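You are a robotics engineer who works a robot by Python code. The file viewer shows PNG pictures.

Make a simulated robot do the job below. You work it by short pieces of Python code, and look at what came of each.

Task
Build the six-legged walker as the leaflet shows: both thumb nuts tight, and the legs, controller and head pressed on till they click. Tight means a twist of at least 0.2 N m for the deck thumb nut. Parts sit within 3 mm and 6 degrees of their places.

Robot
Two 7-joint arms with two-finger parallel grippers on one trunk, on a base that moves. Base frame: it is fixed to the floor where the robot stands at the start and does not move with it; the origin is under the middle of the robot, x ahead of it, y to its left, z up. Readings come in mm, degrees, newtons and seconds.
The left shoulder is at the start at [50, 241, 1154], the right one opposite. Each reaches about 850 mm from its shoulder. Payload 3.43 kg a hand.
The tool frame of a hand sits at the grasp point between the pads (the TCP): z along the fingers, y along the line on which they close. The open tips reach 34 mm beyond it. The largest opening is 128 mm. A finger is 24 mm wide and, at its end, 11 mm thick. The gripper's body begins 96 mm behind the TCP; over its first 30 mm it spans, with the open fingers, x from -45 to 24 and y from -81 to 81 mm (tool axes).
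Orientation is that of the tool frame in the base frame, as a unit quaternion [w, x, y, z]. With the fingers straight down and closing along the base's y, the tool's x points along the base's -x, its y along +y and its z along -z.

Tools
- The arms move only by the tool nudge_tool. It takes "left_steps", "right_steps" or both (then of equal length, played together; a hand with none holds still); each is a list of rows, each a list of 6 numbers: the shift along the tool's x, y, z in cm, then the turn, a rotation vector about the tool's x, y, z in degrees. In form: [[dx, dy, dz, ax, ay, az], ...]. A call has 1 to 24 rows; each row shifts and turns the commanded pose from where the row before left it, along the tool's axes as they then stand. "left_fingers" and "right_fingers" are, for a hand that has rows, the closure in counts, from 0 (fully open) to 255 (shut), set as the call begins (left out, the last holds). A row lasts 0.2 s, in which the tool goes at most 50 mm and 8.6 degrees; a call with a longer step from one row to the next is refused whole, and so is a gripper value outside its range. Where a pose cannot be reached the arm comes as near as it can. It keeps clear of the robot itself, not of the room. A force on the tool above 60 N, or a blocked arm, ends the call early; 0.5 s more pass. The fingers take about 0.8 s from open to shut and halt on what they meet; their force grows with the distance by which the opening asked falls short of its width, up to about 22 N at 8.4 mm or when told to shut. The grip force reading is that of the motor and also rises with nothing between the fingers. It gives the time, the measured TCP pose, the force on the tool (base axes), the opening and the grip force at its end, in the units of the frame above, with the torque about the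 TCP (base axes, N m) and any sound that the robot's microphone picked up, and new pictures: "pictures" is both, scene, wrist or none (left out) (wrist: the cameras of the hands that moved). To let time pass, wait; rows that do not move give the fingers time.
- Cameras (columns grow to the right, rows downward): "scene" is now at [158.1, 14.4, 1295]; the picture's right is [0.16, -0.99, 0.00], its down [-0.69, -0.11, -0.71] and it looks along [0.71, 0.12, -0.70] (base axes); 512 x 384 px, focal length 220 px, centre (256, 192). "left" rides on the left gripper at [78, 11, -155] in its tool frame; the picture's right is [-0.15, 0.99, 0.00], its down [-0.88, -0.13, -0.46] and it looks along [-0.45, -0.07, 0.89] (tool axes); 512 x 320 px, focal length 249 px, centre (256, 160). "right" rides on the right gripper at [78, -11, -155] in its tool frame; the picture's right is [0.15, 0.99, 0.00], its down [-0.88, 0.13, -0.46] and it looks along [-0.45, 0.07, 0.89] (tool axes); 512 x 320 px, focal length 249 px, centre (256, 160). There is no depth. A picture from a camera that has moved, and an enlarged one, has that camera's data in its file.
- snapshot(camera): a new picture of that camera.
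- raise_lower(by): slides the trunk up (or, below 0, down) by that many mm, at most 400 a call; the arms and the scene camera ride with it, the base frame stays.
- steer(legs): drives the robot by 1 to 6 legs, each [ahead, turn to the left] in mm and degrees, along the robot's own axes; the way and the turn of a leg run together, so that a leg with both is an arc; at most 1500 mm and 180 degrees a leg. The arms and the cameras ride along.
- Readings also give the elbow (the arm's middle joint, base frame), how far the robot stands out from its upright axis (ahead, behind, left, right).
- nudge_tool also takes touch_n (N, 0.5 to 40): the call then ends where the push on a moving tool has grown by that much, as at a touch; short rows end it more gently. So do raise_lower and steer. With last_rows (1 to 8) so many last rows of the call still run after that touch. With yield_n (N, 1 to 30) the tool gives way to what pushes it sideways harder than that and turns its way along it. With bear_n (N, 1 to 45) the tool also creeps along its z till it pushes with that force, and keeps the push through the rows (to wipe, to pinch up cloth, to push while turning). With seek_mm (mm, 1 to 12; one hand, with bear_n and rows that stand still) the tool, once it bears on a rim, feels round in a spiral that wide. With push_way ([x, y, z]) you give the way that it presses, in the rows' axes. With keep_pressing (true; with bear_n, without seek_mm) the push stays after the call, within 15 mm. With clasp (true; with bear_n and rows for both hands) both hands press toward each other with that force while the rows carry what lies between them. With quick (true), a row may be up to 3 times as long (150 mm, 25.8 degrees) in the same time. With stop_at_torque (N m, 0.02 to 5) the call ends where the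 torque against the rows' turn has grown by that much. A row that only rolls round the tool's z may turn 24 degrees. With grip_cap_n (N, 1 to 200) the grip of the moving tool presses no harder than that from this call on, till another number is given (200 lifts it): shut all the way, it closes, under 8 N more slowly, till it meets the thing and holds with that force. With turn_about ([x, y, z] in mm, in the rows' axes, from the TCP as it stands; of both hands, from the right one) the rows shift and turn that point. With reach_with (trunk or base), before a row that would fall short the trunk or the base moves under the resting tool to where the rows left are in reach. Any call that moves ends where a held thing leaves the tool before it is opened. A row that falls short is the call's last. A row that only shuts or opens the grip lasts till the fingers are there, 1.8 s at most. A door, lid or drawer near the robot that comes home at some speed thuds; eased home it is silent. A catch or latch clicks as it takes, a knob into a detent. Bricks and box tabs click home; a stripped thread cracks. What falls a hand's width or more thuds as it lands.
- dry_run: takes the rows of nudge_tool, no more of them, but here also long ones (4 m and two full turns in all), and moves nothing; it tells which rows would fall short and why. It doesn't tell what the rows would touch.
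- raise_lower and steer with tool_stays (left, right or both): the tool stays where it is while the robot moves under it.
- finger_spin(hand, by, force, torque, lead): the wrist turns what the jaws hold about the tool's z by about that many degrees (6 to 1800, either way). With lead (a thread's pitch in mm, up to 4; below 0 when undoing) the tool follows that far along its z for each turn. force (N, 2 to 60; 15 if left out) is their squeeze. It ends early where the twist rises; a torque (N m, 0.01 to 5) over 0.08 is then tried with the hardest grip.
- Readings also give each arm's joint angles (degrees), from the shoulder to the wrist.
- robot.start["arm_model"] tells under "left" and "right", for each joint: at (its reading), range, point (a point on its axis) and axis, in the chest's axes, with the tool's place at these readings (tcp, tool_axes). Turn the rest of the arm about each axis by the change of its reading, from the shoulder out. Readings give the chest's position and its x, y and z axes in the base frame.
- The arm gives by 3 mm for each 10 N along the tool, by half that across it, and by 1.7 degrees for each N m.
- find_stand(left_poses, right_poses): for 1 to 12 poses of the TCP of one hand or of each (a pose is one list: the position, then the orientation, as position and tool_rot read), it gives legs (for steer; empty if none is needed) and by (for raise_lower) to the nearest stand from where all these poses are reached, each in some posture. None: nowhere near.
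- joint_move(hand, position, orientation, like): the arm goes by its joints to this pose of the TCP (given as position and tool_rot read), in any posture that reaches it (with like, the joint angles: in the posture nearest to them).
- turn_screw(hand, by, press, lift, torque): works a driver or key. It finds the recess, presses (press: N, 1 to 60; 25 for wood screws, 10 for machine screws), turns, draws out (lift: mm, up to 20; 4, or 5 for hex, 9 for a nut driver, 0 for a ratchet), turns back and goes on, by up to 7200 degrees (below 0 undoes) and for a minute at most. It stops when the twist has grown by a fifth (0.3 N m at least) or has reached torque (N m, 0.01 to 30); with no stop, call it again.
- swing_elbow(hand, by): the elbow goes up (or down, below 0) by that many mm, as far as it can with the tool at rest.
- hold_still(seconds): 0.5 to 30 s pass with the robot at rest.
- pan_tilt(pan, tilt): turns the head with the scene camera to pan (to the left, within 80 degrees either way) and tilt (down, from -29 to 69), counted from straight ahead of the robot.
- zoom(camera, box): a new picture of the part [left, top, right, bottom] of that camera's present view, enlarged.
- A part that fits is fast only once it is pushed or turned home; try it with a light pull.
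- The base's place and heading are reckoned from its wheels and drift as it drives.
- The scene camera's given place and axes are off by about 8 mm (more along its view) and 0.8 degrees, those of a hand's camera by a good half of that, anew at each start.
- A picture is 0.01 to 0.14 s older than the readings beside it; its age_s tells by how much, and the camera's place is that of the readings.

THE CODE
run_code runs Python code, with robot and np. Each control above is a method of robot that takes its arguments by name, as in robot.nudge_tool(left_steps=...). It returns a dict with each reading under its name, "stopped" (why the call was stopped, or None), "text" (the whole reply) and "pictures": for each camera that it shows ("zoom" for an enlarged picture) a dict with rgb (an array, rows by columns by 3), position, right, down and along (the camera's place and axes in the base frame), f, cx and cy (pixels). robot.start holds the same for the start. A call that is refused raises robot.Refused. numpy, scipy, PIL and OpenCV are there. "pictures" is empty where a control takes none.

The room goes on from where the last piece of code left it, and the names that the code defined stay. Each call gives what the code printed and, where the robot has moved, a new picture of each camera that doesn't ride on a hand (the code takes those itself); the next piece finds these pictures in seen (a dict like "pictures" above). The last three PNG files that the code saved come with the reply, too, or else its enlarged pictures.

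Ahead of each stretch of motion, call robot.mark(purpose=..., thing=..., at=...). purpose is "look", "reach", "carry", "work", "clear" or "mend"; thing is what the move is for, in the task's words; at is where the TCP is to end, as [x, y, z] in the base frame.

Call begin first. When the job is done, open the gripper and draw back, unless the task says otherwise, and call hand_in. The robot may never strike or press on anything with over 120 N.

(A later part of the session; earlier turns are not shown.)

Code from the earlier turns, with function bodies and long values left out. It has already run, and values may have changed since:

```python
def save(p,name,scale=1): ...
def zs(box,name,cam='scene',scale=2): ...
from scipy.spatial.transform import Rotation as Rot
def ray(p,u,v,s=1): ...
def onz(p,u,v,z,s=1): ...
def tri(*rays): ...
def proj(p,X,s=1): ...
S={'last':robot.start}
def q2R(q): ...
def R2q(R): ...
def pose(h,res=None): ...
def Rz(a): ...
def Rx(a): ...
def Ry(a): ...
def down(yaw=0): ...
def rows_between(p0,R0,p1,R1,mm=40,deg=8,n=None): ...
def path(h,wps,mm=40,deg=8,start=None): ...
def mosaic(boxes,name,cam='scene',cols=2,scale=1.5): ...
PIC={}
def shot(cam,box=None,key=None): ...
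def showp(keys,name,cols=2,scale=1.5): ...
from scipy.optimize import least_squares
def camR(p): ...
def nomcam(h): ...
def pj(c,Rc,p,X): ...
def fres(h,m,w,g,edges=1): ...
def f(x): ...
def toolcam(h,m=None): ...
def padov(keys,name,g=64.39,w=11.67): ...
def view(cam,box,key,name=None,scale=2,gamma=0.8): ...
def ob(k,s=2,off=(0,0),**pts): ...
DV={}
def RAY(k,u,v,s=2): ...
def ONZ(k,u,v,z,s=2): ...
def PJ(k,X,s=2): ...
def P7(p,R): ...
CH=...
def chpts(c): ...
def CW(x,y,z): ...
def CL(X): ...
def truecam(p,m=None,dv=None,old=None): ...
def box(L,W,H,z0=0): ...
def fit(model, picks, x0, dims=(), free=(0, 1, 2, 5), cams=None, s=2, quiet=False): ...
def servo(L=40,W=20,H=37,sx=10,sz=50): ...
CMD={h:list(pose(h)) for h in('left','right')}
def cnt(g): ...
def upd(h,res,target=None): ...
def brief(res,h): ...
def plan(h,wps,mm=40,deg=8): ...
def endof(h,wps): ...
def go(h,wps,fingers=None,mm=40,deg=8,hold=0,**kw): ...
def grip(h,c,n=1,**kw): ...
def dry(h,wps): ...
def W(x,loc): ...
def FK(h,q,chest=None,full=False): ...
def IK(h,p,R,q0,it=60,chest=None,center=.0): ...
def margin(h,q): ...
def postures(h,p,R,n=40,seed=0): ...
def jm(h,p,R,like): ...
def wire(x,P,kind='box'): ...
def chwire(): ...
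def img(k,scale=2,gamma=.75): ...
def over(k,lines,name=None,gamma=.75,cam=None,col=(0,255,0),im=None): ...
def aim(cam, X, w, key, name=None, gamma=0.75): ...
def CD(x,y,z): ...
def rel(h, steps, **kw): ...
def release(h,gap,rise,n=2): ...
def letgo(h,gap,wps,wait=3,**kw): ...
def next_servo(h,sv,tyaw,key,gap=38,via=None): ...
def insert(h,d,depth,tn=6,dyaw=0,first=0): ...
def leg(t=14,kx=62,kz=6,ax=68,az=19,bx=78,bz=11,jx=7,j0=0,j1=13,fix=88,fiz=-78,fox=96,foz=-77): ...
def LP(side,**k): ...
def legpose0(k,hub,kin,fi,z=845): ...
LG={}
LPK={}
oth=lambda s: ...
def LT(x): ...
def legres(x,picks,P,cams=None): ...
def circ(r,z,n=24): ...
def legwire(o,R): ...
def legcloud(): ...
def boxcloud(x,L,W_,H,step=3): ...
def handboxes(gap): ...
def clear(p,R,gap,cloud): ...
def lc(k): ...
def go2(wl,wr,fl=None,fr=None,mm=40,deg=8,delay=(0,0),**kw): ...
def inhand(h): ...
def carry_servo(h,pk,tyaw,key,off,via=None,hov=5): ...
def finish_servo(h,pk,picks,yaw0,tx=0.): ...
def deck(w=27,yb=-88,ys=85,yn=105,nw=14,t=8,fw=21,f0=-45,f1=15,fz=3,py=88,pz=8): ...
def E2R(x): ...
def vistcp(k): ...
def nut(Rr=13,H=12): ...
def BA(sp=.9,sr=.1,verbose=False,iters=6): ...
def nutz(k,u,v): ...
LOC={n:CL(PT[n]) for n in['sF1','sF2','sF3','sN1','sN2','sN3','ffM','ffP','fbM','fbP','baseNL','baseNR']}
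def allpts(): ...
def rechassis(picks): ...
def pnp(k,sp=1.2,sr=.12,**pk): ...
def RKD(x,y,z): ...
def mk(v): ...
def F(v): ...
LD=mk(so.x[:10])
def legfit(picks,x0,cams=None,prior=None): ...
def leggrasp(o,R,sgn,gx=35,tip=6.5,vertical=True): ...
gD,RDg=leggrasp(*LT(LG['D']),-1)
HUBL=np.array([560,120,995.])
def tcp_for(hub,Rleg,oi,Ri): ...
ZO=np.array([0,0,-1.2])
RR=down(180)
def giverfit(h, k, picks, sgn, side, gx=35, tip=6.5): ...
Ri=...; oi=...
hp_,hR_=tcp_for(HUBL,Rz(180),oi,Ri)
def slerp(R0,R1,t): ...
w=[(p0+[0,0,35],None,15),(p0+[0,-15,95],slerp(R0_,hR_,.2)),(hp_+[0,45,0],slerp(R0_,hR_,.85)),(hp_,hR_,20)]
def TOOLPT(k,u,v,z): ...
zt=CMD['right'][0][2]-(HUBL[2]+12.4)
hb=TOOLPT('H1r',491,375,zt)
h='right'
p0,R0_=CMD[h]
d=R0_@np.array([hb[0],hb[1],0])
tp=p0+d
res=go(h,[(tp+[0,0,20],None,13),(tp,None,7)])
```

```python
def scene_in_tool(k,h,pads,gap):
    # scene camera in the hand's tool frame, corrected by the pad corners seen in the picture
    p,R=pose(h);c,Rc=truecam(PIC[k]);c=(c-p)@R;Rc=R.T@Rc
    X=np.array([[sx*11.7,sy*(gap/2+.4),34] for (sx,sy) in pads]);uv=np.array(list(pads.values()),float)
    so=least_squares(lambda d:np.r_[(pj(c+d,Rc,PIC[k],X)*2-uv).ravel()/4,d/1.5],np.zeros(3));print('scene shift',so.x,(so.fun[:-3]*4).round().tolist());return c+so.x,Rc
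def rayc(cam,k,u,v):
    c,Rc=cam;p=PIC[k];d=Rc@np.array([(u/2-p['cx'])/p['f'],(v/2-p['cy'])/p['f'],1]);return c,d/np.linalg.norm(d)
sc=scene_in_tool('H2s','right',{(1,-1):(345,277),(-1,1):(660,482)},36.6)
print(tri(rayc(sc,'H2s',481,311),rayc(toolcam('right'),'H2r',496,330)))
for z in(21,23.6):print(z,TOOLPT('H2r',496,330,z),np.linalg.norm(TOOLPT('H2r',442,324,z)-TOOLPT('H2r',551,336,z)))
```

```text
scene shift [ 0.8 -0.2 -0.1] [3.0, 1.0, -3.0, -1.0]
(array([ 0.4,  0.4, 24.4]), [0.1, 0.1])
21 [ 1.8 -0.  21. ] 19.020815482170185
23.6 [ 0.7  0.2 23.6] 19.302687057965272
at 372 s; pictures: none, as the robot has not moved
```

```python
def shaft(n):return CW(*LOC['s'+n])
def take(rcv,giv):
    res=grip(rcv,255)
    if not 16<res[rcv+'_finger_gap']<22:raise RuntimeError('bad grip')
    robot.mark(purpose='clear',thing='leg',at=(CMD[giv][0]-CMD[giv][1][:,2]*40).tolist())
    return grip(giv,cnt(26))
res=take('right','left')
gE,REg=leggrasp(*LT(LG['E']),-1,gx=32)
p0,R0_=CMD['left'];wl=[(p0-R0_[:,2]*35,None,18),(p0-R0_[:,2]*90+[0,0,5],slerp(R0_,REg,.2)),(gE+[0,0,95],REg)]
tR=down(CH['yaw']+180+1.8);tp=shaft('N3')+[0,0,9]-tR@np.array([.5,.3,36.4])+ZO;p1=CMD['right'][0]
wr=[(tp+[-8,25,48],tR,30),(tp+[0,0,25],None,18),(tp,None,9)]
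dry('left',wl)
robot.mark(purpose='carry',thing='leg',at=(tp-[0,0,16]).tolist())
res=go2(wl,wr,delay=(0,3))
view('right',[180,45,380,215],'P1r','a.png');aim('scene',shaft('N3')+CD(-15,10,-15),100,'P1s','b.png');view('left',[170,15,400,170],'LE','c.png',gamma=.9);
```

```text
right t 373.1 p [ 560.6  121.  1030.3] yaw 179.8 z [-0.0, -0.004, -1.0] F [-0.4, -0.6, -0.1] T [-0.01, 0.05, 0.02] gap 19.2 gf 22.2  
   q [104.5, -8.3, -84.2, 81.3, -76.3, 95.9, 91.2] cz 1154.6 ["right joints allow a turn about the tool's z of: [90.0, -260.0]"]
left t 373.9 p [ 525.   146.5 1001.3] yaw 26.3 z [-0.01, -1.0, -0.003] F [-0.2, -0.5, 0.2] T [0.01, 0.0, 0.0] gap 26.0 gf 0.1  
   q [7.4, 75.4, -29.8, 118.7, 164.2, -55.5, -14.0] cz 1154.6 ["left joints allow a turn about the tool's z of: [200.0, -180.0]"]
every row is in reach
   err [-1.4  0.4  0.1] [0.06, -0.1, 0.07]
left t 378.3 p [494.3 427.8 963.6] yaw -113.7 z [0.002, 0.001, -1.0] F [-0.6, 0.9, -0.2] T [0.02, 0.01, 0.0] gap 26.0 gf 0.0  
   q [39.9, 105.7, -38.2, 127.0, 101.1, -84.9, -87.4] cz 1156.0 ["left joints allow a turn about the tool's z of: [80.0, -280.0]", "right joints allow a turn about the tool's z of: [100.0, -240.0]"]
   err [ 0.4 -0.4  0.9] [0.23, -0.1, 0.16]
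right t 378.3 p [626.4 -52.7 977.3] yaw -173.8 z [0.002, 0.004, -1.0] F [0.0, 0.1, 0.7] T [-0.03, -0.02, -0.02] gap 19.2 gf 22.0  
   q [96.5, 22.7, -87.6, 100.4, -83.3, 93.3, 71.9] cz 1156.0 ["left joints allow a turn about the tool's z of: [80.0, -280.0]", "right joints allow a turn about the tool's z of: [100.0, -240.0]"]
at 378 s; pictures: scene, a.png, b.png, c.png
```

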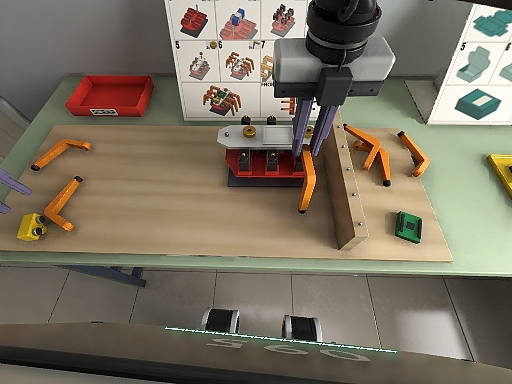

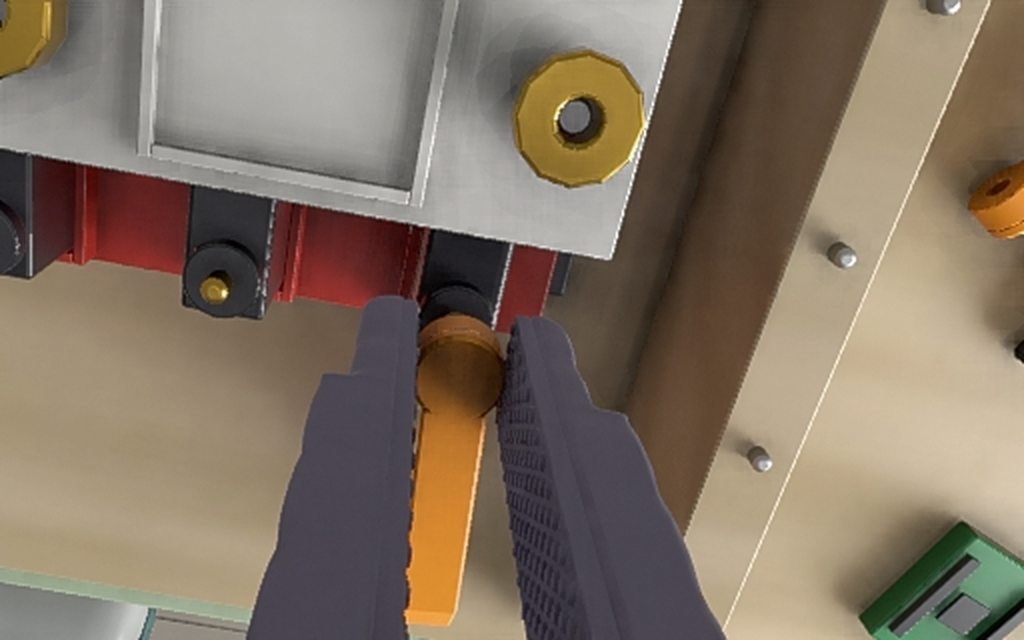

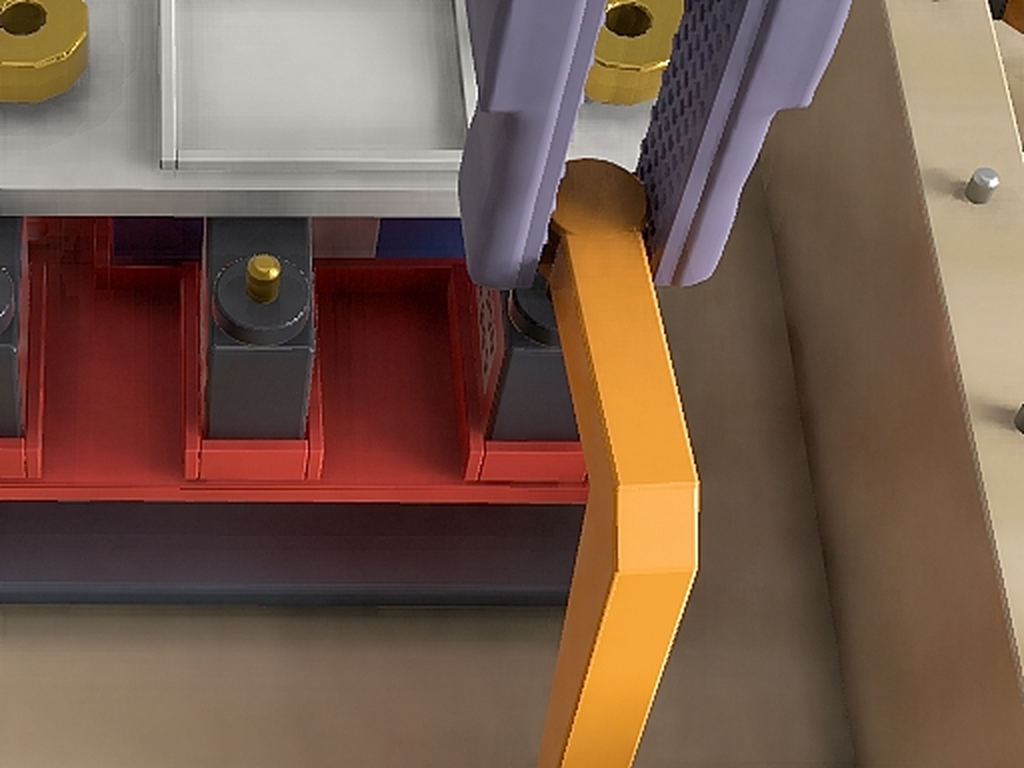

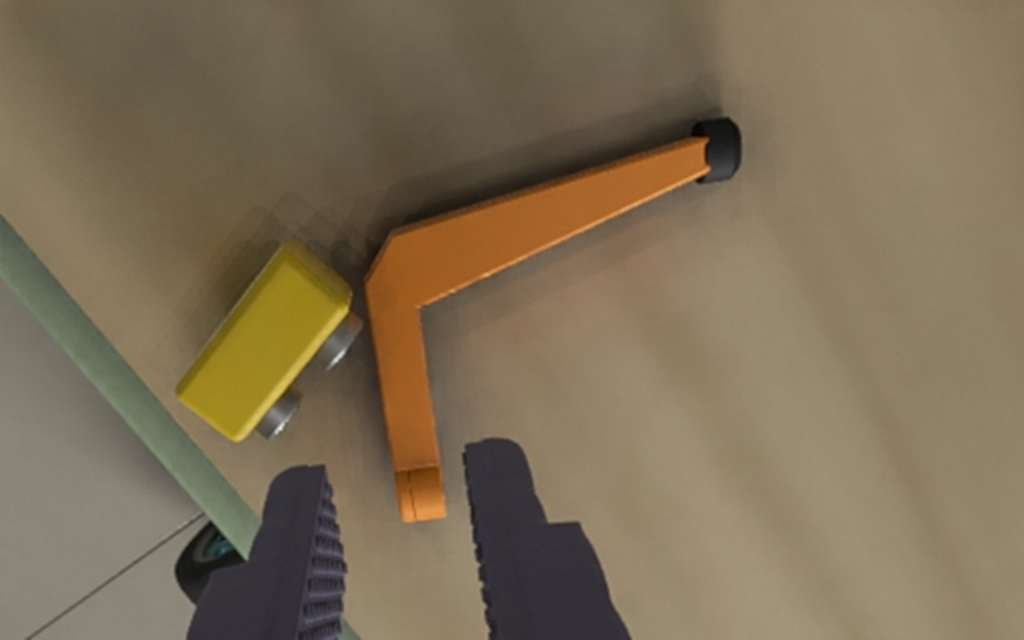

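```python
LOC['n1']=np.array([0,45.03,48.7]);LOC['n2']=np.array([0,-68.94,48.7])
O2={'Kw':dict(sF2=(142,113),sF3=(440,137),sN2=(171,585),sN3=(412,602),ffP=(55,249),fbP=(368,270),ffM=(79,475),n2=(495,418),pFR=(572,44),F3c=(513,47)),
'Kw2':dict(sF2=(113,159),sF3=(406,145),sN2=(204,614),sN3=(441,603),ffP=(50,303),fbP=(355,286),ffM=(100,519),n2=(495,418),pFR=(537,32)),
'Mw6':dict(sF1=(462,135),sF2=(759,154),sN1=(435,602),sN3=(911,627),hp=(271,386),ffP=(636,285),fbP=(939,303),fbM=(883,520),n1=(495,412),pFL=(390,33)),
'Mw4':dict(sF2=(266,127),sN2=(793,211),sF1=(249,393),sN1=(718,465),hp=(463,575),ffP=(398,246),ffM=(639,281)),
'Mw':dict(sN1=(267,295),sN2=(254,523),sF1=(744,364),pNL=(251,162),pFL=(771,242),hp=(537,162)),
'Nw8':dict(sF3=(625,181),sN2=(321,210),sN1=(209,78),sF2=(548,42),st1=(341,9),ffM=(342,126),ffP=(451,41),fbP=(546,191),pFR=(661,190)),
'S12':dict(sF1=(185,179),sF2=(454,180),sF3=(722,182),sN1=(163,570),sN2=(466,571),sN3=(770,573),st1=(224,352),n2=(830,326),ffP=(361,281),ffM=(361,471),fbP=(668,282),fbM=(687,472),N1a=(105,752),N1b=(244,753),N2a=(388,754),N2b=(527,754),N3a=(673,755),N3b=(811,756)),
'S14':dict(sF1=(302,130),sF2=(516,131),sF3=(729,132),sN1=(285,441),sN2=(526,442),sN3=(767,443),n1=(333,244),n2=(814,246),hp=(146,267),pNL=(228,616),pNR=(846,618),pnN=(137,474)),
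'Ms':dict(sF2=(608,182),sF3=(874,184),sN1=(319,570),sN2=(619,571),sN3=(922,572),pnN=(134,612),ffP=(517,282),ffM=(516,470),fbP=(821,283),fbM=(838,470),hp=(146,353),n2=(981,328)),
'P1r':dict(sN2=(213,292),ffM=(138,154),fbM=(422,207),st2=(575,118),n2=(579,119)),
'P1s':dict(sN2=(264,264),ffM=(161,165),N2a=(185,447),N2b=(325,449),N3a=(467,450),N1b=(42,446),n2=(631,18),n1=(21,16))}
def BA2():
    fr=['sF1','sF2','sF3','sN1','sN2','sN3','ffM','ffP','fbM','fbP','hp','n1','n2'];vs=list({PIC[k]['view'] for k in O2});L0_=np.array([LOC[n] for n in fr])
    def F(x):
        L=dict(LOC);L.update(zip(fr,x[3:3+3*len(fr)].reshape(-1,3)));dv=x[3+3*len(fr):].reshape(-1,6);o=np.array([x[0],x[1],CH['cz']]);R=Rz(x[2]);out=[]
        for k,pk in O2.items():
            c,Rc=truecam(PIC[k],dv=dv[vs.index(PIC[k]['view'])]);out.append((pj(c,Rc,PIC[k],np.array([L[n] for n in pk])@R.T+o)*2-np.array(list(pk.values()))).ravel()/1.5)
        sz=np.array([L[n][2] for n in fr[:6]])
        return np.concatenate(out+[(dv[:,:3]/1.).ravel(),(dv[:,3:]/.12).ravel(),(x[3:3+3*len(fr)]-L0_.ravel())/1.,(sz-sz.mean())/.15,(L['n1'][:2]-LOC['st1'][:2])/.15,(L['n2'][:2]-LOC['st2'][:2])/.15])
    so=least_squares(F,np.r_[CH['cx'],CH['cy'],CH['yaw'],L0_.ravel(),np.concatenate([DV.get(v,np.zeros(6)) for v in vs])],loss='soft_l1',f_scale=2,max_nfev=12);x=so.x
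    CH.update(cx=x[0],cy=x[1],yaw=x[2]);LOC.update(zip(fr,x[3:3+3*len(fr)].reshape(-1,3)))
    for v,d in zip(vs,x[3+3*len(fr):].reshape(-1,6)):DV[v]=d
    print(x[:3].round(2).tolist(),{n:LOC[n].round(1).tolist() for n in fr},'max',np.abs(so.fun).max().round(1))
BA2()
_leg=leg
def leg(*a):
    P=_leg(*a);P['hc']=(0,0,a[9]);return P
def recvfit(h,kw,pw,ks,ps,tgt,outward,zh=36.4):
    p,R=vistcp(kw);x0=np.r_[p+R@np.array([0,0,zh]),Rot.from_matrix(Rz(CH['yaw']+outward)).as_rotvec()]
    x=legfit({kw:pw,ks:ps},x0,prior=(np.array([3,3,1.]),np.array([1,1,5.])));o,Rl=LT(x)
    e=Rot.from_matrix(Rz(CH['yaw']+outward).T@Rl).as_euler('xyz',degrees=True);off=CL(o)-LOC['s'+tgt]
    print('hub-shaft',off.round(2).tolist(),'roll pitch yaw',e,'hub in tool',(o-p)@R);return off,e
off,e=recvfit('right','P1r',dict(hc=(460,377),ko1L=(457,612),ko1R=(407,608),juL=(486,420),juR=(423,411)),'P1s',dict(hc=(600,196),juR=(567,235),juL=(642,232),ko1R=(617,489),ko1L=(700,487),ko2R=(614,574),ko2L=(697,572)),'N3',180)
```

```text
[673.39, 6.92, 4.19] {'sF1': [50.9, 54.7, 39.0], 'sF2': [50.7, -0.2, 39.0], 'sF3': [50.4, -54.5, 39.0], 'sN1': [-51.1, 55.1, 39.1], 'sN2': [-51.0, 0.1, 39.1], 'sN3': [-50.8, -55.0, 39.0], 'ffM': [-25.1, 18.9, 37.0], 'ffP': [24.0, 18.7, 37.3], 'fbM': [-24.7, -42.3, 36.8], 'fbP': [24.3, -42.1, 36.9], 'hp': [-0.2, 90.3, 42.2], 'n1': [0.1, 45.1, 49.2], 'n2': [0.0, -69.0, 49.3]} max 2.3
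leg [624.3 -52.5 940.9] [[-0.99, -0.139, -0.014], [0.139, -0.99, -0.019], [-0.011, -0.021, 1.0]] [0, 4, -2, 0, -8, -1, 1, -3, 1, 0, -2, 1, -1, -1, 2, -1, 0, 1, 0, 0, 2, 1, 1, -1, -1, 0, -2, -2, 2, 2]
hub-shaft [-2.5, -0.74, 9.04] roll pitch yaw [-1.1  0.8  3.8] hub in tool [-0.9  0.3 37.3]
at 378 s; pictures: none, as the robot has not moved
```

```python
X,e_=tri(RAY('P1r',460,377),RAY('P1s',600,196));print(CL(X)-LOC['sN3'],e_,(X-vistcp('P1r')[0])@vistcp('P1r')[1])
aim('right',X,85,'P1z');aim('scene',X+[0,0,-10],50,'P1t')
Ls=[np.array(circ(9.65,z))+X for z in(0,-12.4)]+[np.array(circ(3,0))+shaft('N3'),np.array(circ(9.3,-7.5))+shaft('N3'),np.array(circ(9.3,-7.5))+shaft('N2'),np.array(circ(3,0))+shaft('N2')]
over('P1z',Ls,'a.png',gamma=.6);over('P1t',Ls,'b.png');
```

```text
[-2.  -1.1 21.1] [0.3, 0.3] [-0.4  0.6 25.3]
at 378 s; pictures: a.png, b.png
```

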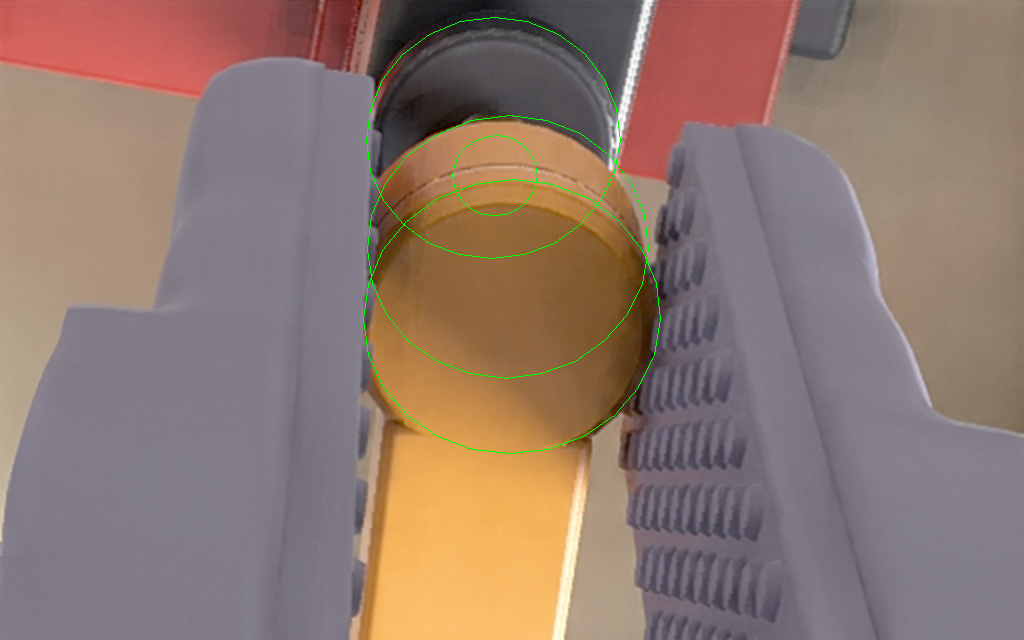

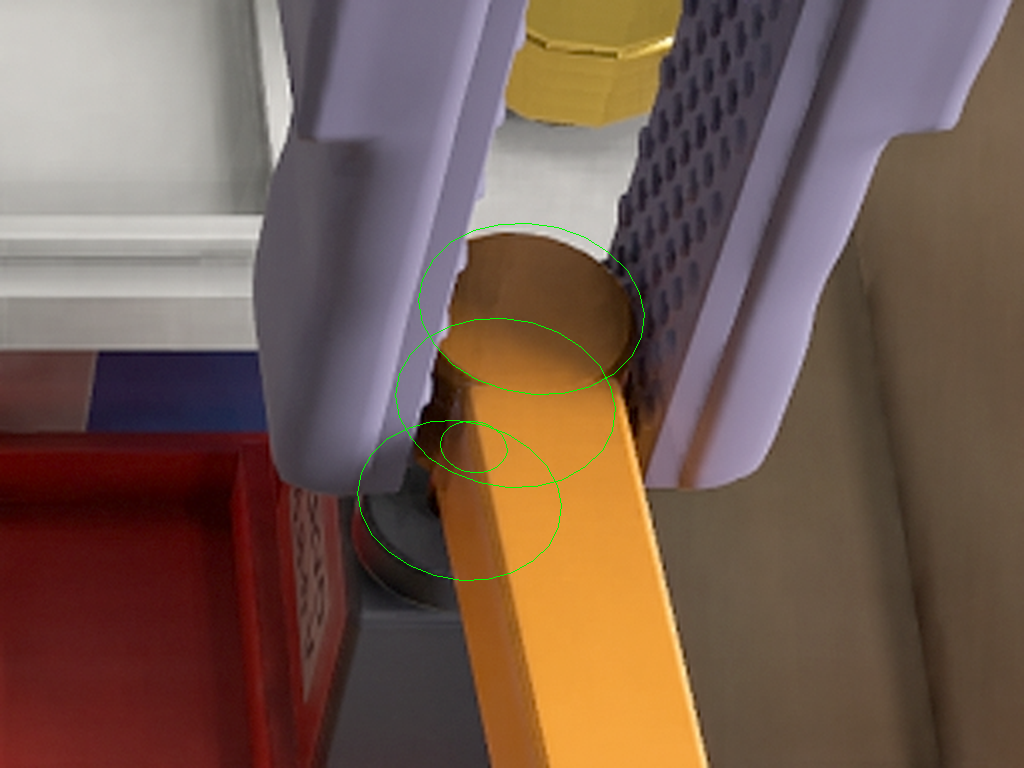

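```python
res=insert('right',CD(2.2,.95,0),18,tn=4,dyaw=-3.8,first=3)
view('right',[180,45,380,215],'P1r2','a.png');aim('scene',shaft('N3')+CD(-15,10,-15),100,'P1s2','b.png');
```

```text
right t 380.0 p [628.5 -51.9 962.1] yaw -177.6 z [-0.0, 0.002, -1.0] F [0.2, 0.2, 0.5] T [-0.16, -0.01, -0.01] gap 19.2 gf 21.8 STOP stopped in row 5 (right hand): the force on the tool changed by as much as was asked; the commanded pose now lies on the row's line, as far along as the tool got
   q [95.2, 22.4, -88.8, 100.0, -84.7, 92.2, 75.5] cz 1155.9 ["right joints allow a turn about the tool's z of: [100.0, -240.0]", 'heard: snap', "stopped in row 5 (right hand): the force on the tool changed by as much as was asked; the commanded pose now lies on the row's line, as far along as the tool got"]
moved [  2.4   0.4 -14.6] local [-49.1 -55.4  69.2]
at 380 s; pictures: scene, a.png, b.png
```

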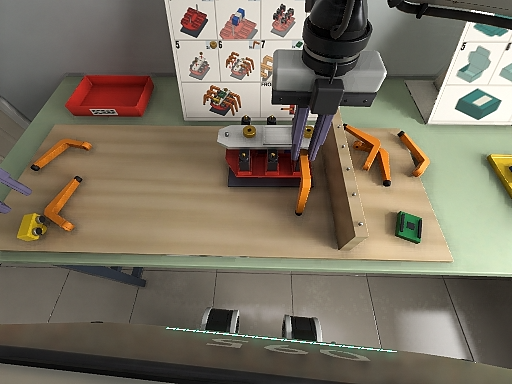

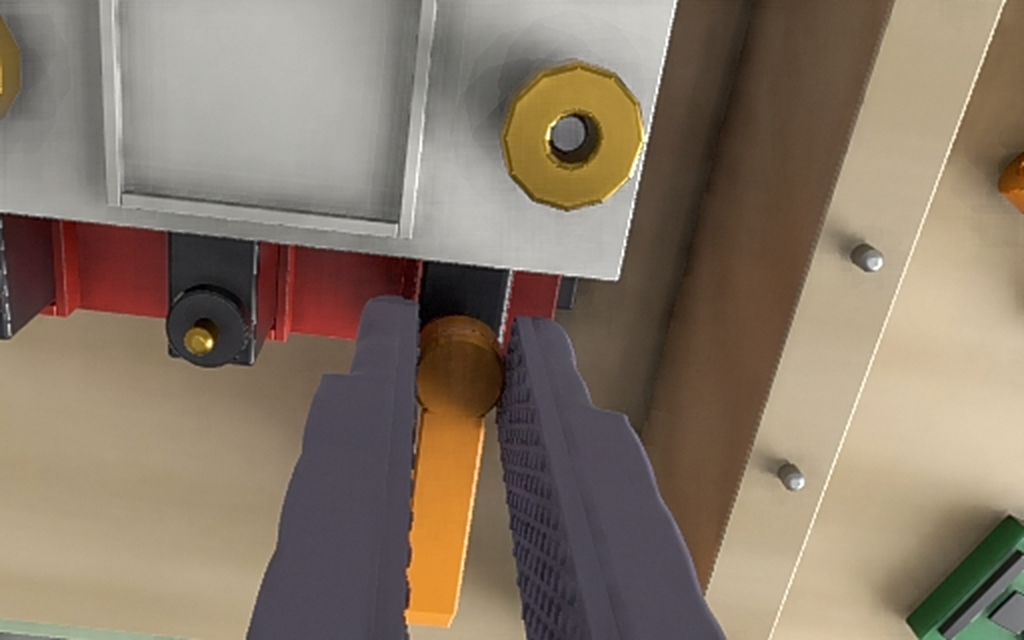

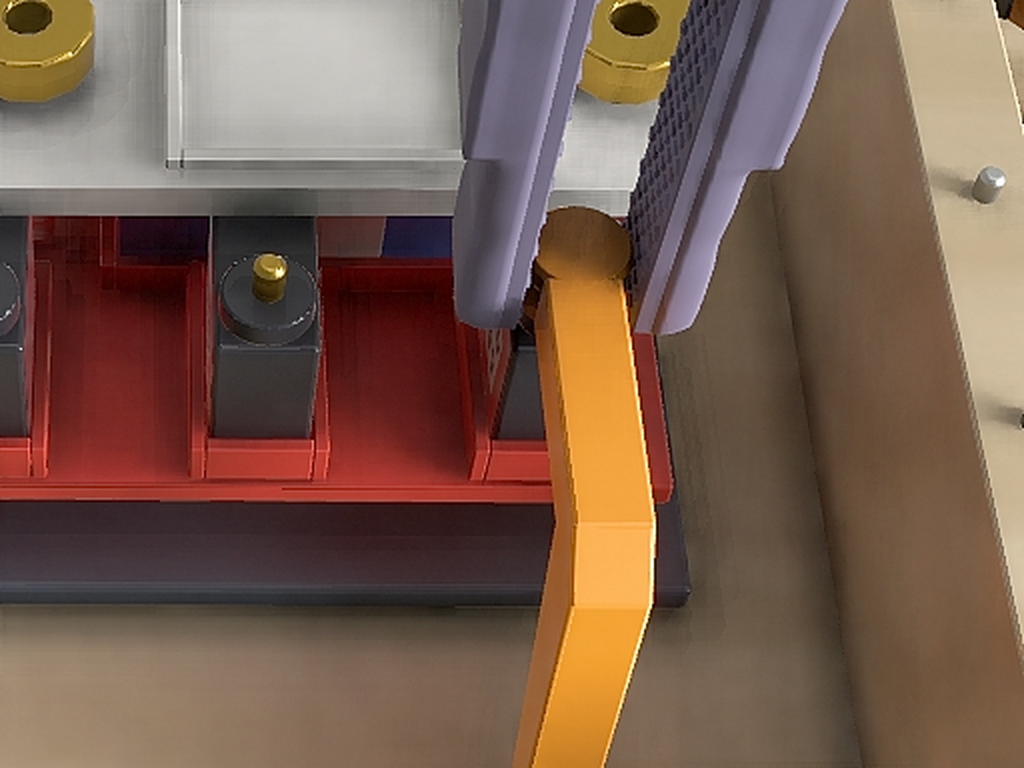

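```python
pnp('P1r2',sN2=(198,341),ffM=(108,205),fbM=(412,237),st2=(568,134),n2=(573,138))
pnp('P1s2',sN2=(270,263),ffM=(166,164),N2a=(190,446),N2b=(330,448),N3a=(472,449),N1b=(47,445),n2=(636,17),n1=(26,15),pNR=(671,489))
off,e=recvfit('right','P1r2',dict(hc=(460,378),ko1L=(456,613),juL=(486,420),juR=(423,411)),'P1s2',dict(hc=(583,245),juR=(549,283),juL=(624,282),ko1R=(575,525),ko1L=(655,524),ko2R=(573,608),ko2L=(653,607)),'N3',180)
def press_pull(h,f=10,pull=1.5):
    z0=pose(h)[0][2]
    res=robot.nudge_tool(**{h+'_steps':[[0]*6]*4},bear_n=f);upd(h,res);brief(res,h)
    res=robot.nudge_tool(**{h+'_steps':[[0,0,-.1,0,0,0]]*7},touch_n=3+abs(res[h+'_ft_force'][2]));upd(h,res);brief(res,h);print('dz',pose(h)[0][2]-z0);return res
robot.mark(purpose='work',thing='leg',at=pose('right')[0].tolist())
res=robot.nudge_tool(right_steps=[[0]*6]*4,bear_n=10);upd('right',res);brief(res,'right')
res=robot.hold_still(seconds=.5);S['last']=res;brief(res,'right');print(res['right_mean force'])
```

```text
P1r2 dv [-0.21, 0.25, 0.36, 0.01, 0.01, 0.0] res [0, -1, -1, 0, 0, 1, 0, -1, 0, 1]
P1s2 dv [-0.14, 0.09, -0.22, -0.04, 0.03, 0.04] res [-1, 1, -1, -1, 1, 0, -1, -1, 3, -1, -2, 0, -2, 1, 1, 1, 2, -1]
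leg [626.3 -52.1 925. ] [[-0.997, -0.073, 0.007], [0.073, -0.997, 0.006], [0.006, 0.006, 1.0]] [0, 2, -1, 2, 1, -3, 1, -1, -1, 1, -1, -3, 0, -2, 0, 1, 1, 2, -1, -1, 0, 1, -1, 0, -2, 1, -1, 0]
hub-shaft [-0.47, -0.51, -6.82] roll pitch yaw [ 0.3 -0.4  0. ] hub in tool [-0.9  0.5 37.3]
right t 381.0 p [628.5 -52.  962. ] yaw -177.7 z [0.004, 0.002, -1.0] F [-1.1, -1.5, 10.1] T [-0.07, 0.03, 0.0] gap 19.2 gf 21.6  
   q [95.1, 22.5, -88.8, 100.0, -84.9, 92.1, 75.5] cz 1155.7 ["right joints allow a turn about the tool's z of: [100.0, -240.0]"]
right t 381.5 p [628.4 -51.9 962. ] yaw -177.7 z [0.004, 0.002, -1.0] F [-0.4, -1.4, 10.1] T [-0.06, 0.04, 0.01] gap 19.2 gf 21.9  
   q [95.1, 22.5, -88.8, 100.1, -84.9, 92.1, 75.5] cz 1155.7 []
[-0.84, -1.81, 10.27]
at 382 s; pictures: scene
```

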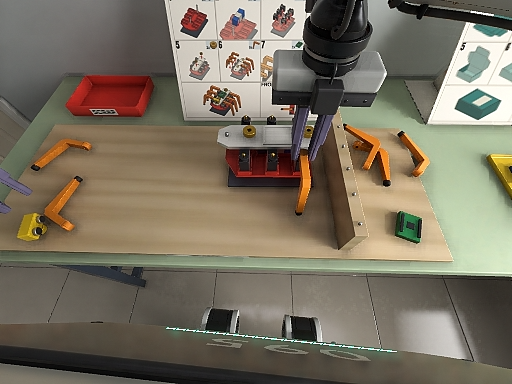

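```python
res=robot.nudge_tool(right_steps=[[0,0,-.2,0,0,0],[0,0,-.18,0,0,0]]+[[0]*6]*3);S['last']=res;brief(res,'right');print(res.get('right_mean force'))
```

```text
right t 382.6 p [628.5 -52.  962. ] yaw -177.7 z [0.002, 0.002, -1.0] F [0.1, -0.2, 2.2] T [-0.04, -0.01, -0.02] gap 19.2 gf 21.9  
   q [95.1, 22.5, -88.7, 100.1, -84.8, 92.1, 75.5] cz 1157.0 ["right joints allow a turn about the tool's z of: [100.0, -240.0]"]
[-0.45, -0.13, 2.2]
at 383 s; pictures: scene
```

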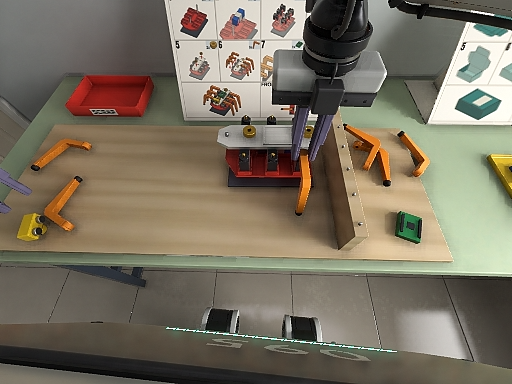

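```python
res=robot.nudge_tool(right_steps=[[0,0,-.2,0,0,0]]+[[0]*6]*3);S['last']=res;brief(res,'right');print(res.get('right_mean force'))
```

```text
right t 384.0 p [628.6 -52.  962. ] yaw -177.7 z [-0.0, 0.002, -1.0] F [-0.8, 1.2, -0.1] T [0.0, -0.09, -0.02] gap 19.2 gf 22.0  
   q [95.1, 22.5, -88.7, 100.1, -84.7, 92.1, 75.5] cz 1156.9 ["right joints allow a turn about the tool's z of: [100.0, -240.0]"]
[-0.25, 0.42, 0.02]
at 384 s; pictures: scene
```

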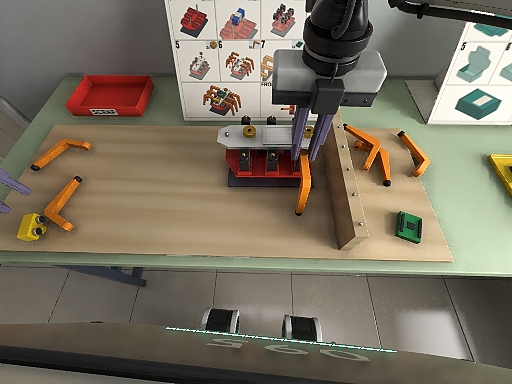

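```python
res=robot.nudge_tool(right_steps=[[0,0,-.2,0,0,0]]+[[0]*6]*3);S['last']=res;brief(res,'right');print(res.get('right_mean force'))
aim('scene',shaft('N3')+CD(-15,10,-15),100,'t','b.png');
```

```text
right t 385.5 p [628.3 -52.3 963.1] yaw -177.6 z [-0.0, 0.004, -1.0] F [-0.3, 0.7, -0.8] T [0.0, 0.0, -0.04] gap 19.2 gf 22.2  
   q [95.3, 22.5, -88.5, 100.0, -84.5, 92.4, 75.4] cz 1157.0 ["right joints allow a turn about the tool's z of: [100.0, -240.0]", 'heard: pop']
[-0.09, 0.3, -0.05]
at 386 s; pictures: scene, b.png
```

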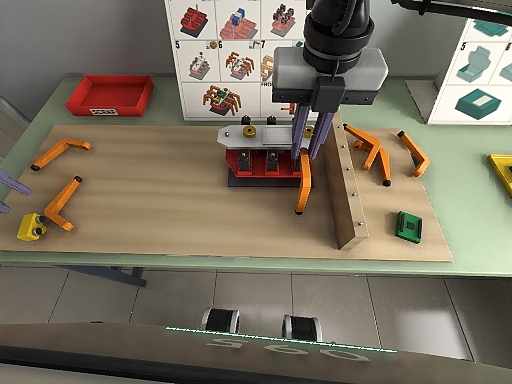

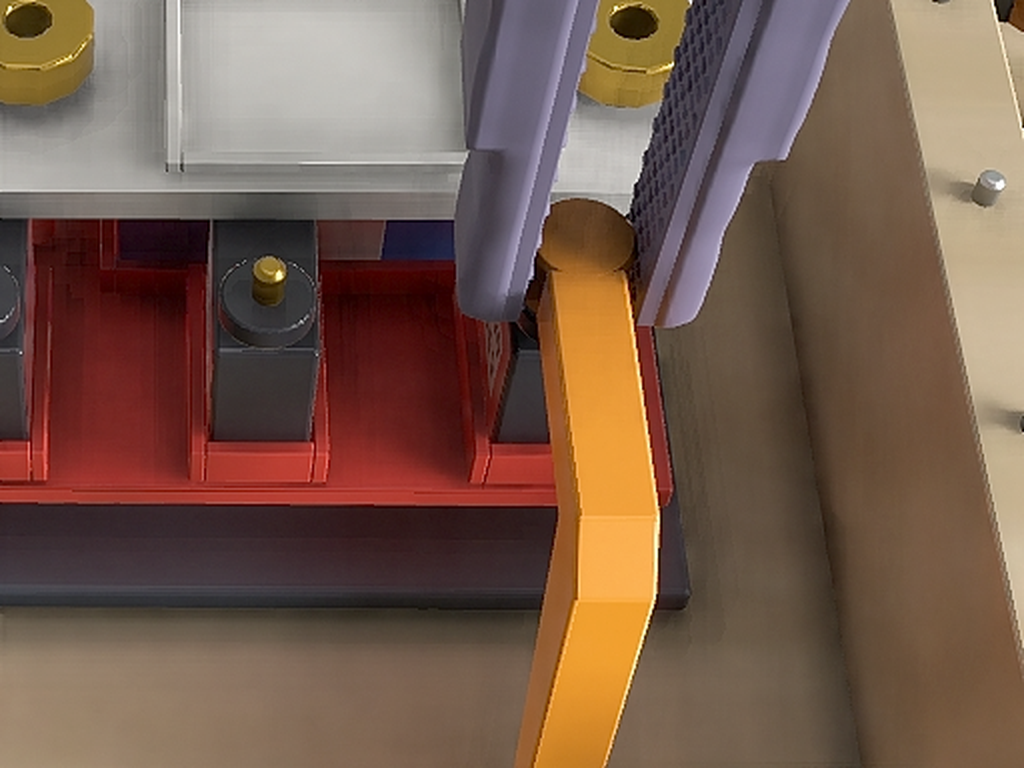

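```python
robot.mark(purpose='mend',thing='leg',at=(pose('right')[0]-[0,0,2]).tolist())
res=robot.nudge_tool(right_steps=[[0]*6]*6,bear_n=12);upd('right',res);brief(res,'right');print(res.get('right_mean force'))
aim('scene',shaft('N3')+CD(-15,10,-15),100,'t','b.png');
```

```text
right t 386.9 p [628.5 -52.1 960.5] yaw -177.6 z [0.002, 0.006, -1.0] F [-0.7, -2.9, 10.6] T [-0.06, 0.04, 0.0] gap 19.2 gf 21.9  
   q [95.0, 22.5, -88.7, 100.1, -84.9, 92.1, 75.5] cz 1156.9 ["right joints allow a turn about the tool's z of: [100.0, -240.0]", 'heard: snap']
[-0.5, -1.58, 10.03]
at 387 s; pictures: scene, b.png
```

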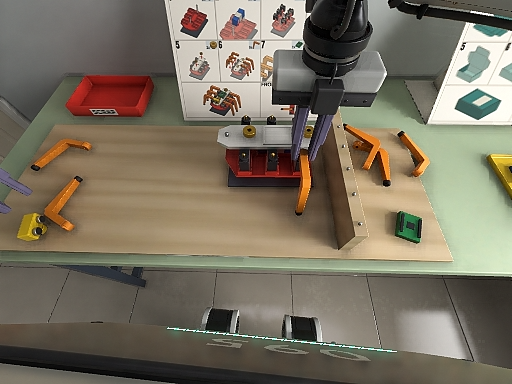

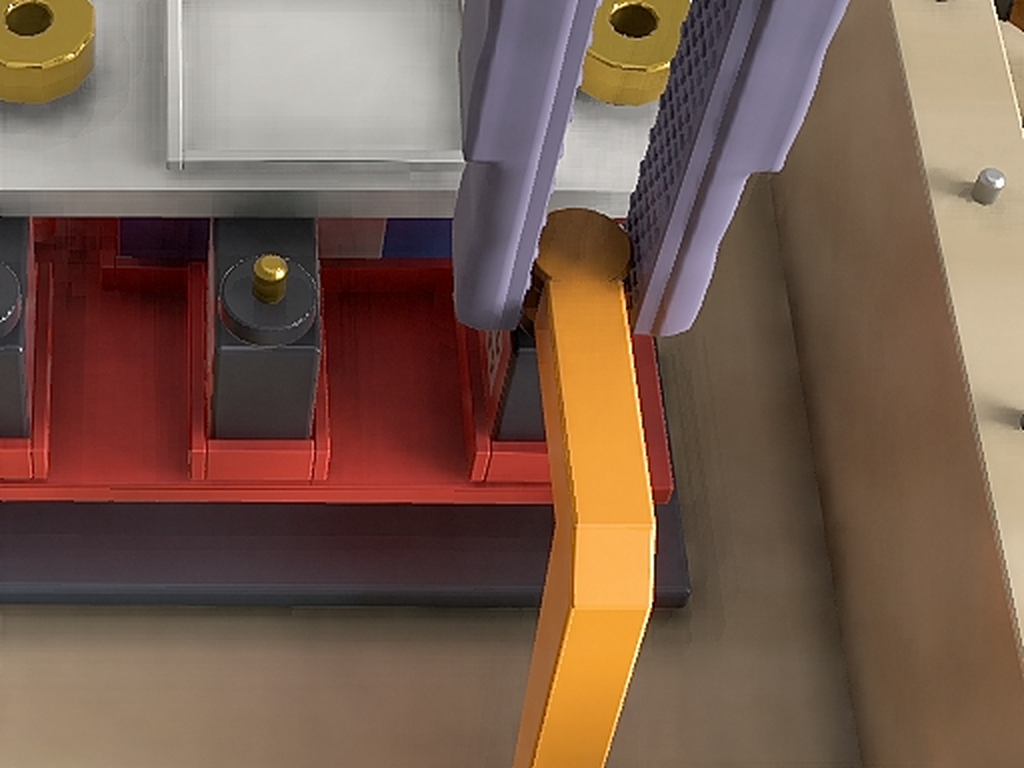

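```python
def head(D=22,W_=46,H=24,z0=8,ex=20,ey=12,ez=20):
    P=box(D,W_,H,z0);P['eL']=(ex,ey,ez);P['eR']=(ex,-ey,ez);return P
HDP={'S3a':dict(tBL=(128,433),tFL=(232,414),tFR=(166,630),tBR=(58,651),bBR=(165,687),bFR=(270,668),eL=(307,475),eR=(272,590)),'LE':dict(tFL=(352,297),tBL=(289,245),tBR=(175,392),tFR=(237,441),eL=(346,344),eR=(287,415))}
HD,HDD=fit(head,HDP,[480,465,833,0,0,-70],[22,46,24,8,20,12,20],free=(0,1,5))
LG['E']=legfit({'S3a':LPK['E']['S3a'],'LE':LP('R',kin=(420,306),ko1=(367,283),ko2=(392,237),jl=(440,467),ju=(395,472),fi=(709,171),fo=(707,140))},LG['E'])
def headcloud():
    a=boxcloud(np.r_[HD[:2],HD[2]+HDD[3],0,0,HD[5]],HDD[0]+1,HDD[1]+1,HDD[2])
    e=np.array([(x,s*HDD[5]+7*np.cos(t),HDD[6]+7*np.sin(t)) for s in(1,-1) for x in(HDD[4]-4,HDD[4]) for t in np.linspace(0,6.28,16)])@Rz(HD[5]).T+HD[:3]
    return np.r_[a,e]
for gx in(26,28,30,32,35):
    g,R=leggrasp(*LT(LG['E']),-1,gx=gx);print(gx,[min(clear(g+[0,0,dz],R,gap,headcloud()) for dz in(0,15,30)) for gap in(20,23,26)])
over('LE',wire(HD,head(*HDD))+legwire(*LT(LG['E'])),'a.png');
```

```text
pose [471.37, 459.26, 833.0, 0.0, 0.0, -72.54] dims [19.18, 46.29, 22.47, 8.16, 17.04, 12.52, 19.83] res [1, -1, 1, -2, 0, 1, -2, 1, 0, 2, 0, 0, -1, -1, 1, 0, -3, 3, -2, 3, 2, 0, 1, -3, 1, -2, 2, -1]
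leg [488.  395.7 842.7] [[0.402, 0.914, -0.051], [-0.003, -0.054, -0.999], [-0.916, 0.402, -0.019]] [0, 1, 0, 2, 1, 0, 1, -1, -3, 2, 0, 2, 0, -3, -2, 5, 0, 2, 1, -1, 3, -2, 2, -1, 3, 0, 1, 0, 2, -1]
26 [4.4, 4.4, 3.0]
28 [2.4, 2.4, 2.4]
30 [0.4, 0.4, 0.4]
32 [-1.6, -1.6, -1.6]
35 [-3.3, -3.9, -4.6]
at 387 s; pictures: a.png
```

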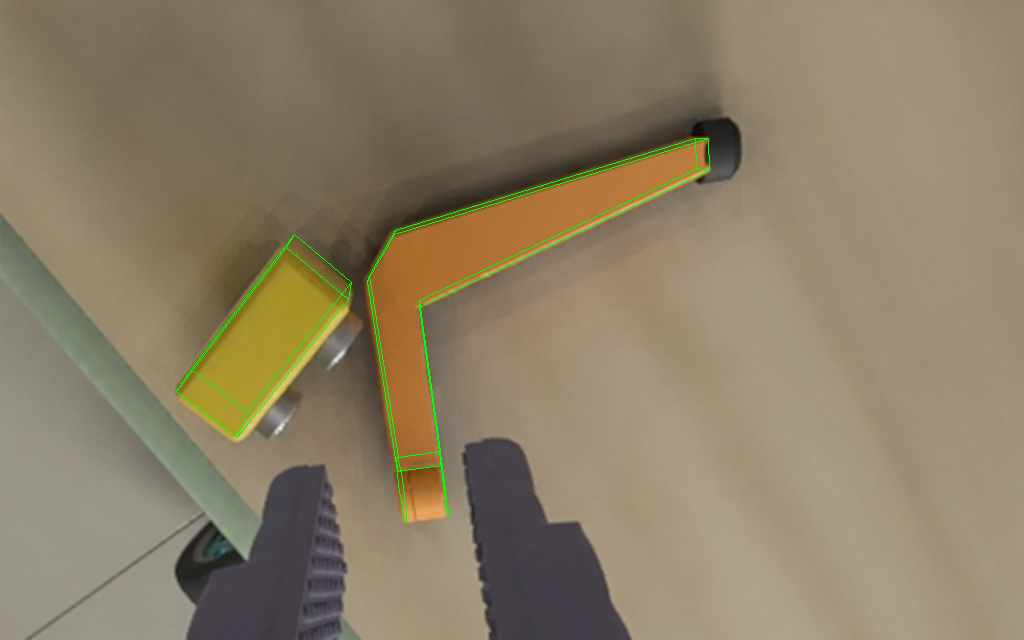

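```python
def letgo_leg(h):
    robot.mark(purpose='clear',thing='leg',at=(pose(h)[0]+[0,0,30]).tolist())
    res=robot.nudge_tool(**{h+'_steps':[[0,0,-.12,0,0,0],[0,0,-.1,0,0,0],[0]*6],h+'_fingers':cnt(34)});upd(h,res);brief(res,h);return res
res=letgo_leg('right')
gE,REg=leggrasp(*LT(LG['E']),-1,gx=27);p0=CMD['right'][0]
robot.mark(purpose='reach',thing='leg',at=(gE+ZO).tolist())
dl=CMD['left'][0]-pose('left')[0];dl[2]=0
res=go2([(gE+ZO+dl+[0,0,45],REg,13),(gE+ZO+dl,None,8)],[(p0+[0,0,28],None,14),(HUBL+[3,0,80],down(180))],fl=cnt(22))
view('left',[150,45,440,200],'LEg','a.png',gamma=.9);aim('scene',shaft('N3')+CD(-15,20,-15),110,'t','b.png');
```

```text
right t 387.8 p [627.1 -51.2 957.5] yaw -177.6 z [-0.0, 0.006, -1.0] F [0.0, 0.6, -0.5] T [-0.04, 0.03, 0.02] gap 34.2 gf 0.0  
   q [94.8, 22.6, -88.9, 100.3, -85.2, 91.8, 75.6] cz 1156.9 ["right joints allow a turn about the tool's z of: [100.0, -240.0]"]
   err [-1.3 -0.8  1.6] [-0.06, 0.1, 0.01]
left t 390.2 p [493.8 421.6 869.1] yaw -113.7 z [-0.002, -0.001, -1.0] F [-0.6, 1.2, 0.6] T [-0.01, -0.02, 0.0] gap 21.9 gf 0.0  
   q [32.0, 100.9, -48.9, 127.1, 87.6, -71.4, -83.4] cz 1157.0 ["left joints allow a turn about the tool's z of: [90.0, -250.0]", "right joints allow a turn about the tool's z of: [100.0, -260.0]"]
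   err [0.4 0.4 0. ] [-0.23, -0.23, 0.23]
right t 390.2 p [ 563.4  120.4 1075. ] yaw -179.8 z [0.004, -0.004, -1.0] F [-0.4, 0.4, -0.1] T [0.04, -0.01, 0.03] gap 34.2 gf 0.1  
   q [108.1, -9.1, -80.6, 77.0, -74.0, 100.2, 88.9] cz 1157.0 ["left joints allow a turn about the tool's z of: [90.0, -250.0]", "right joints allow a turn about the tool's z of: [100.0, -260.0]"]
at 390 s; pictures: scene, a.png, b.png
```

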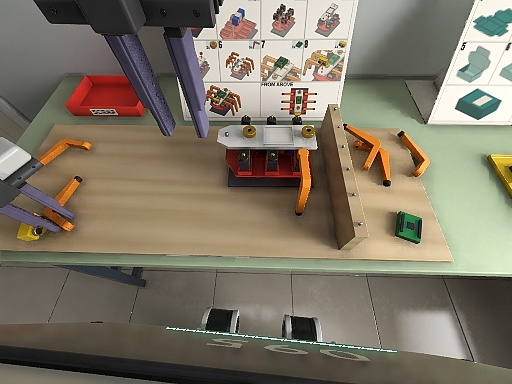

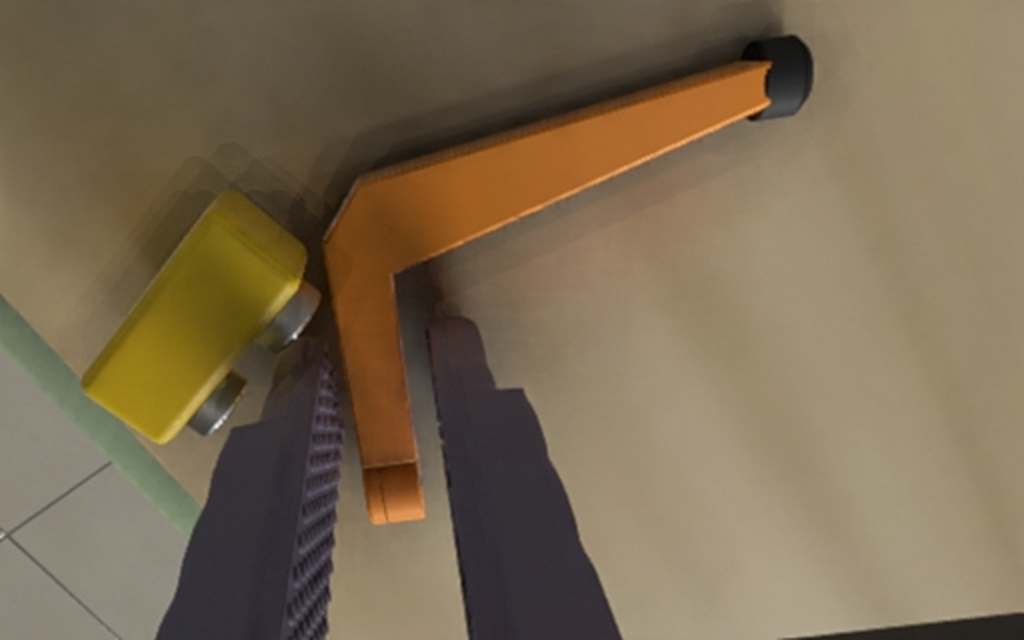

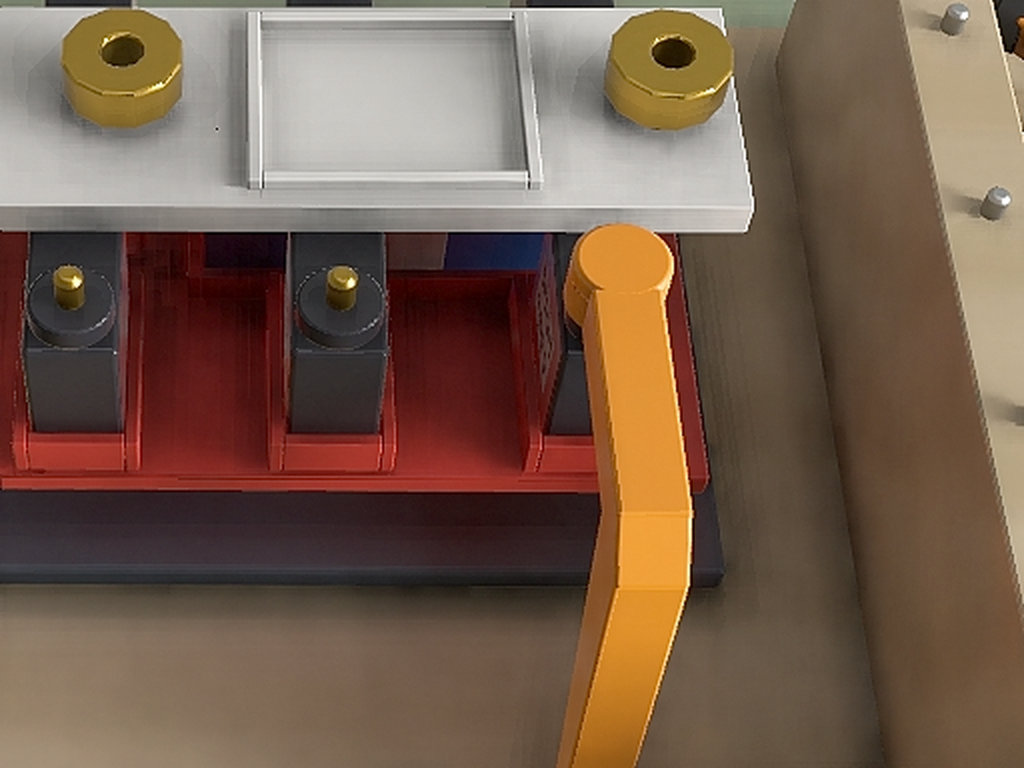

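```python
res=grip('left',255)
view('left',[190,45,440,200],'LEg2','a.png',gamma=.9);
```

```text
left t 390.9 p [493.8 421.6 869. ] yaw -113.7 z [0.0, 0.0, -1.0] F [-0.1, 0.1, -0.2] T [0.0, 0.04, -0.01] gap 12.1 gf 22.3  
   q [32.0, 100.9, -48.9, 127.2, 87.6, -71.4, -83.4] cz 1156.9 ["left joints allow a turn about the tool's z of: [90.0, -250.0]"]
at 391 s; pictures: scene, a.png
```

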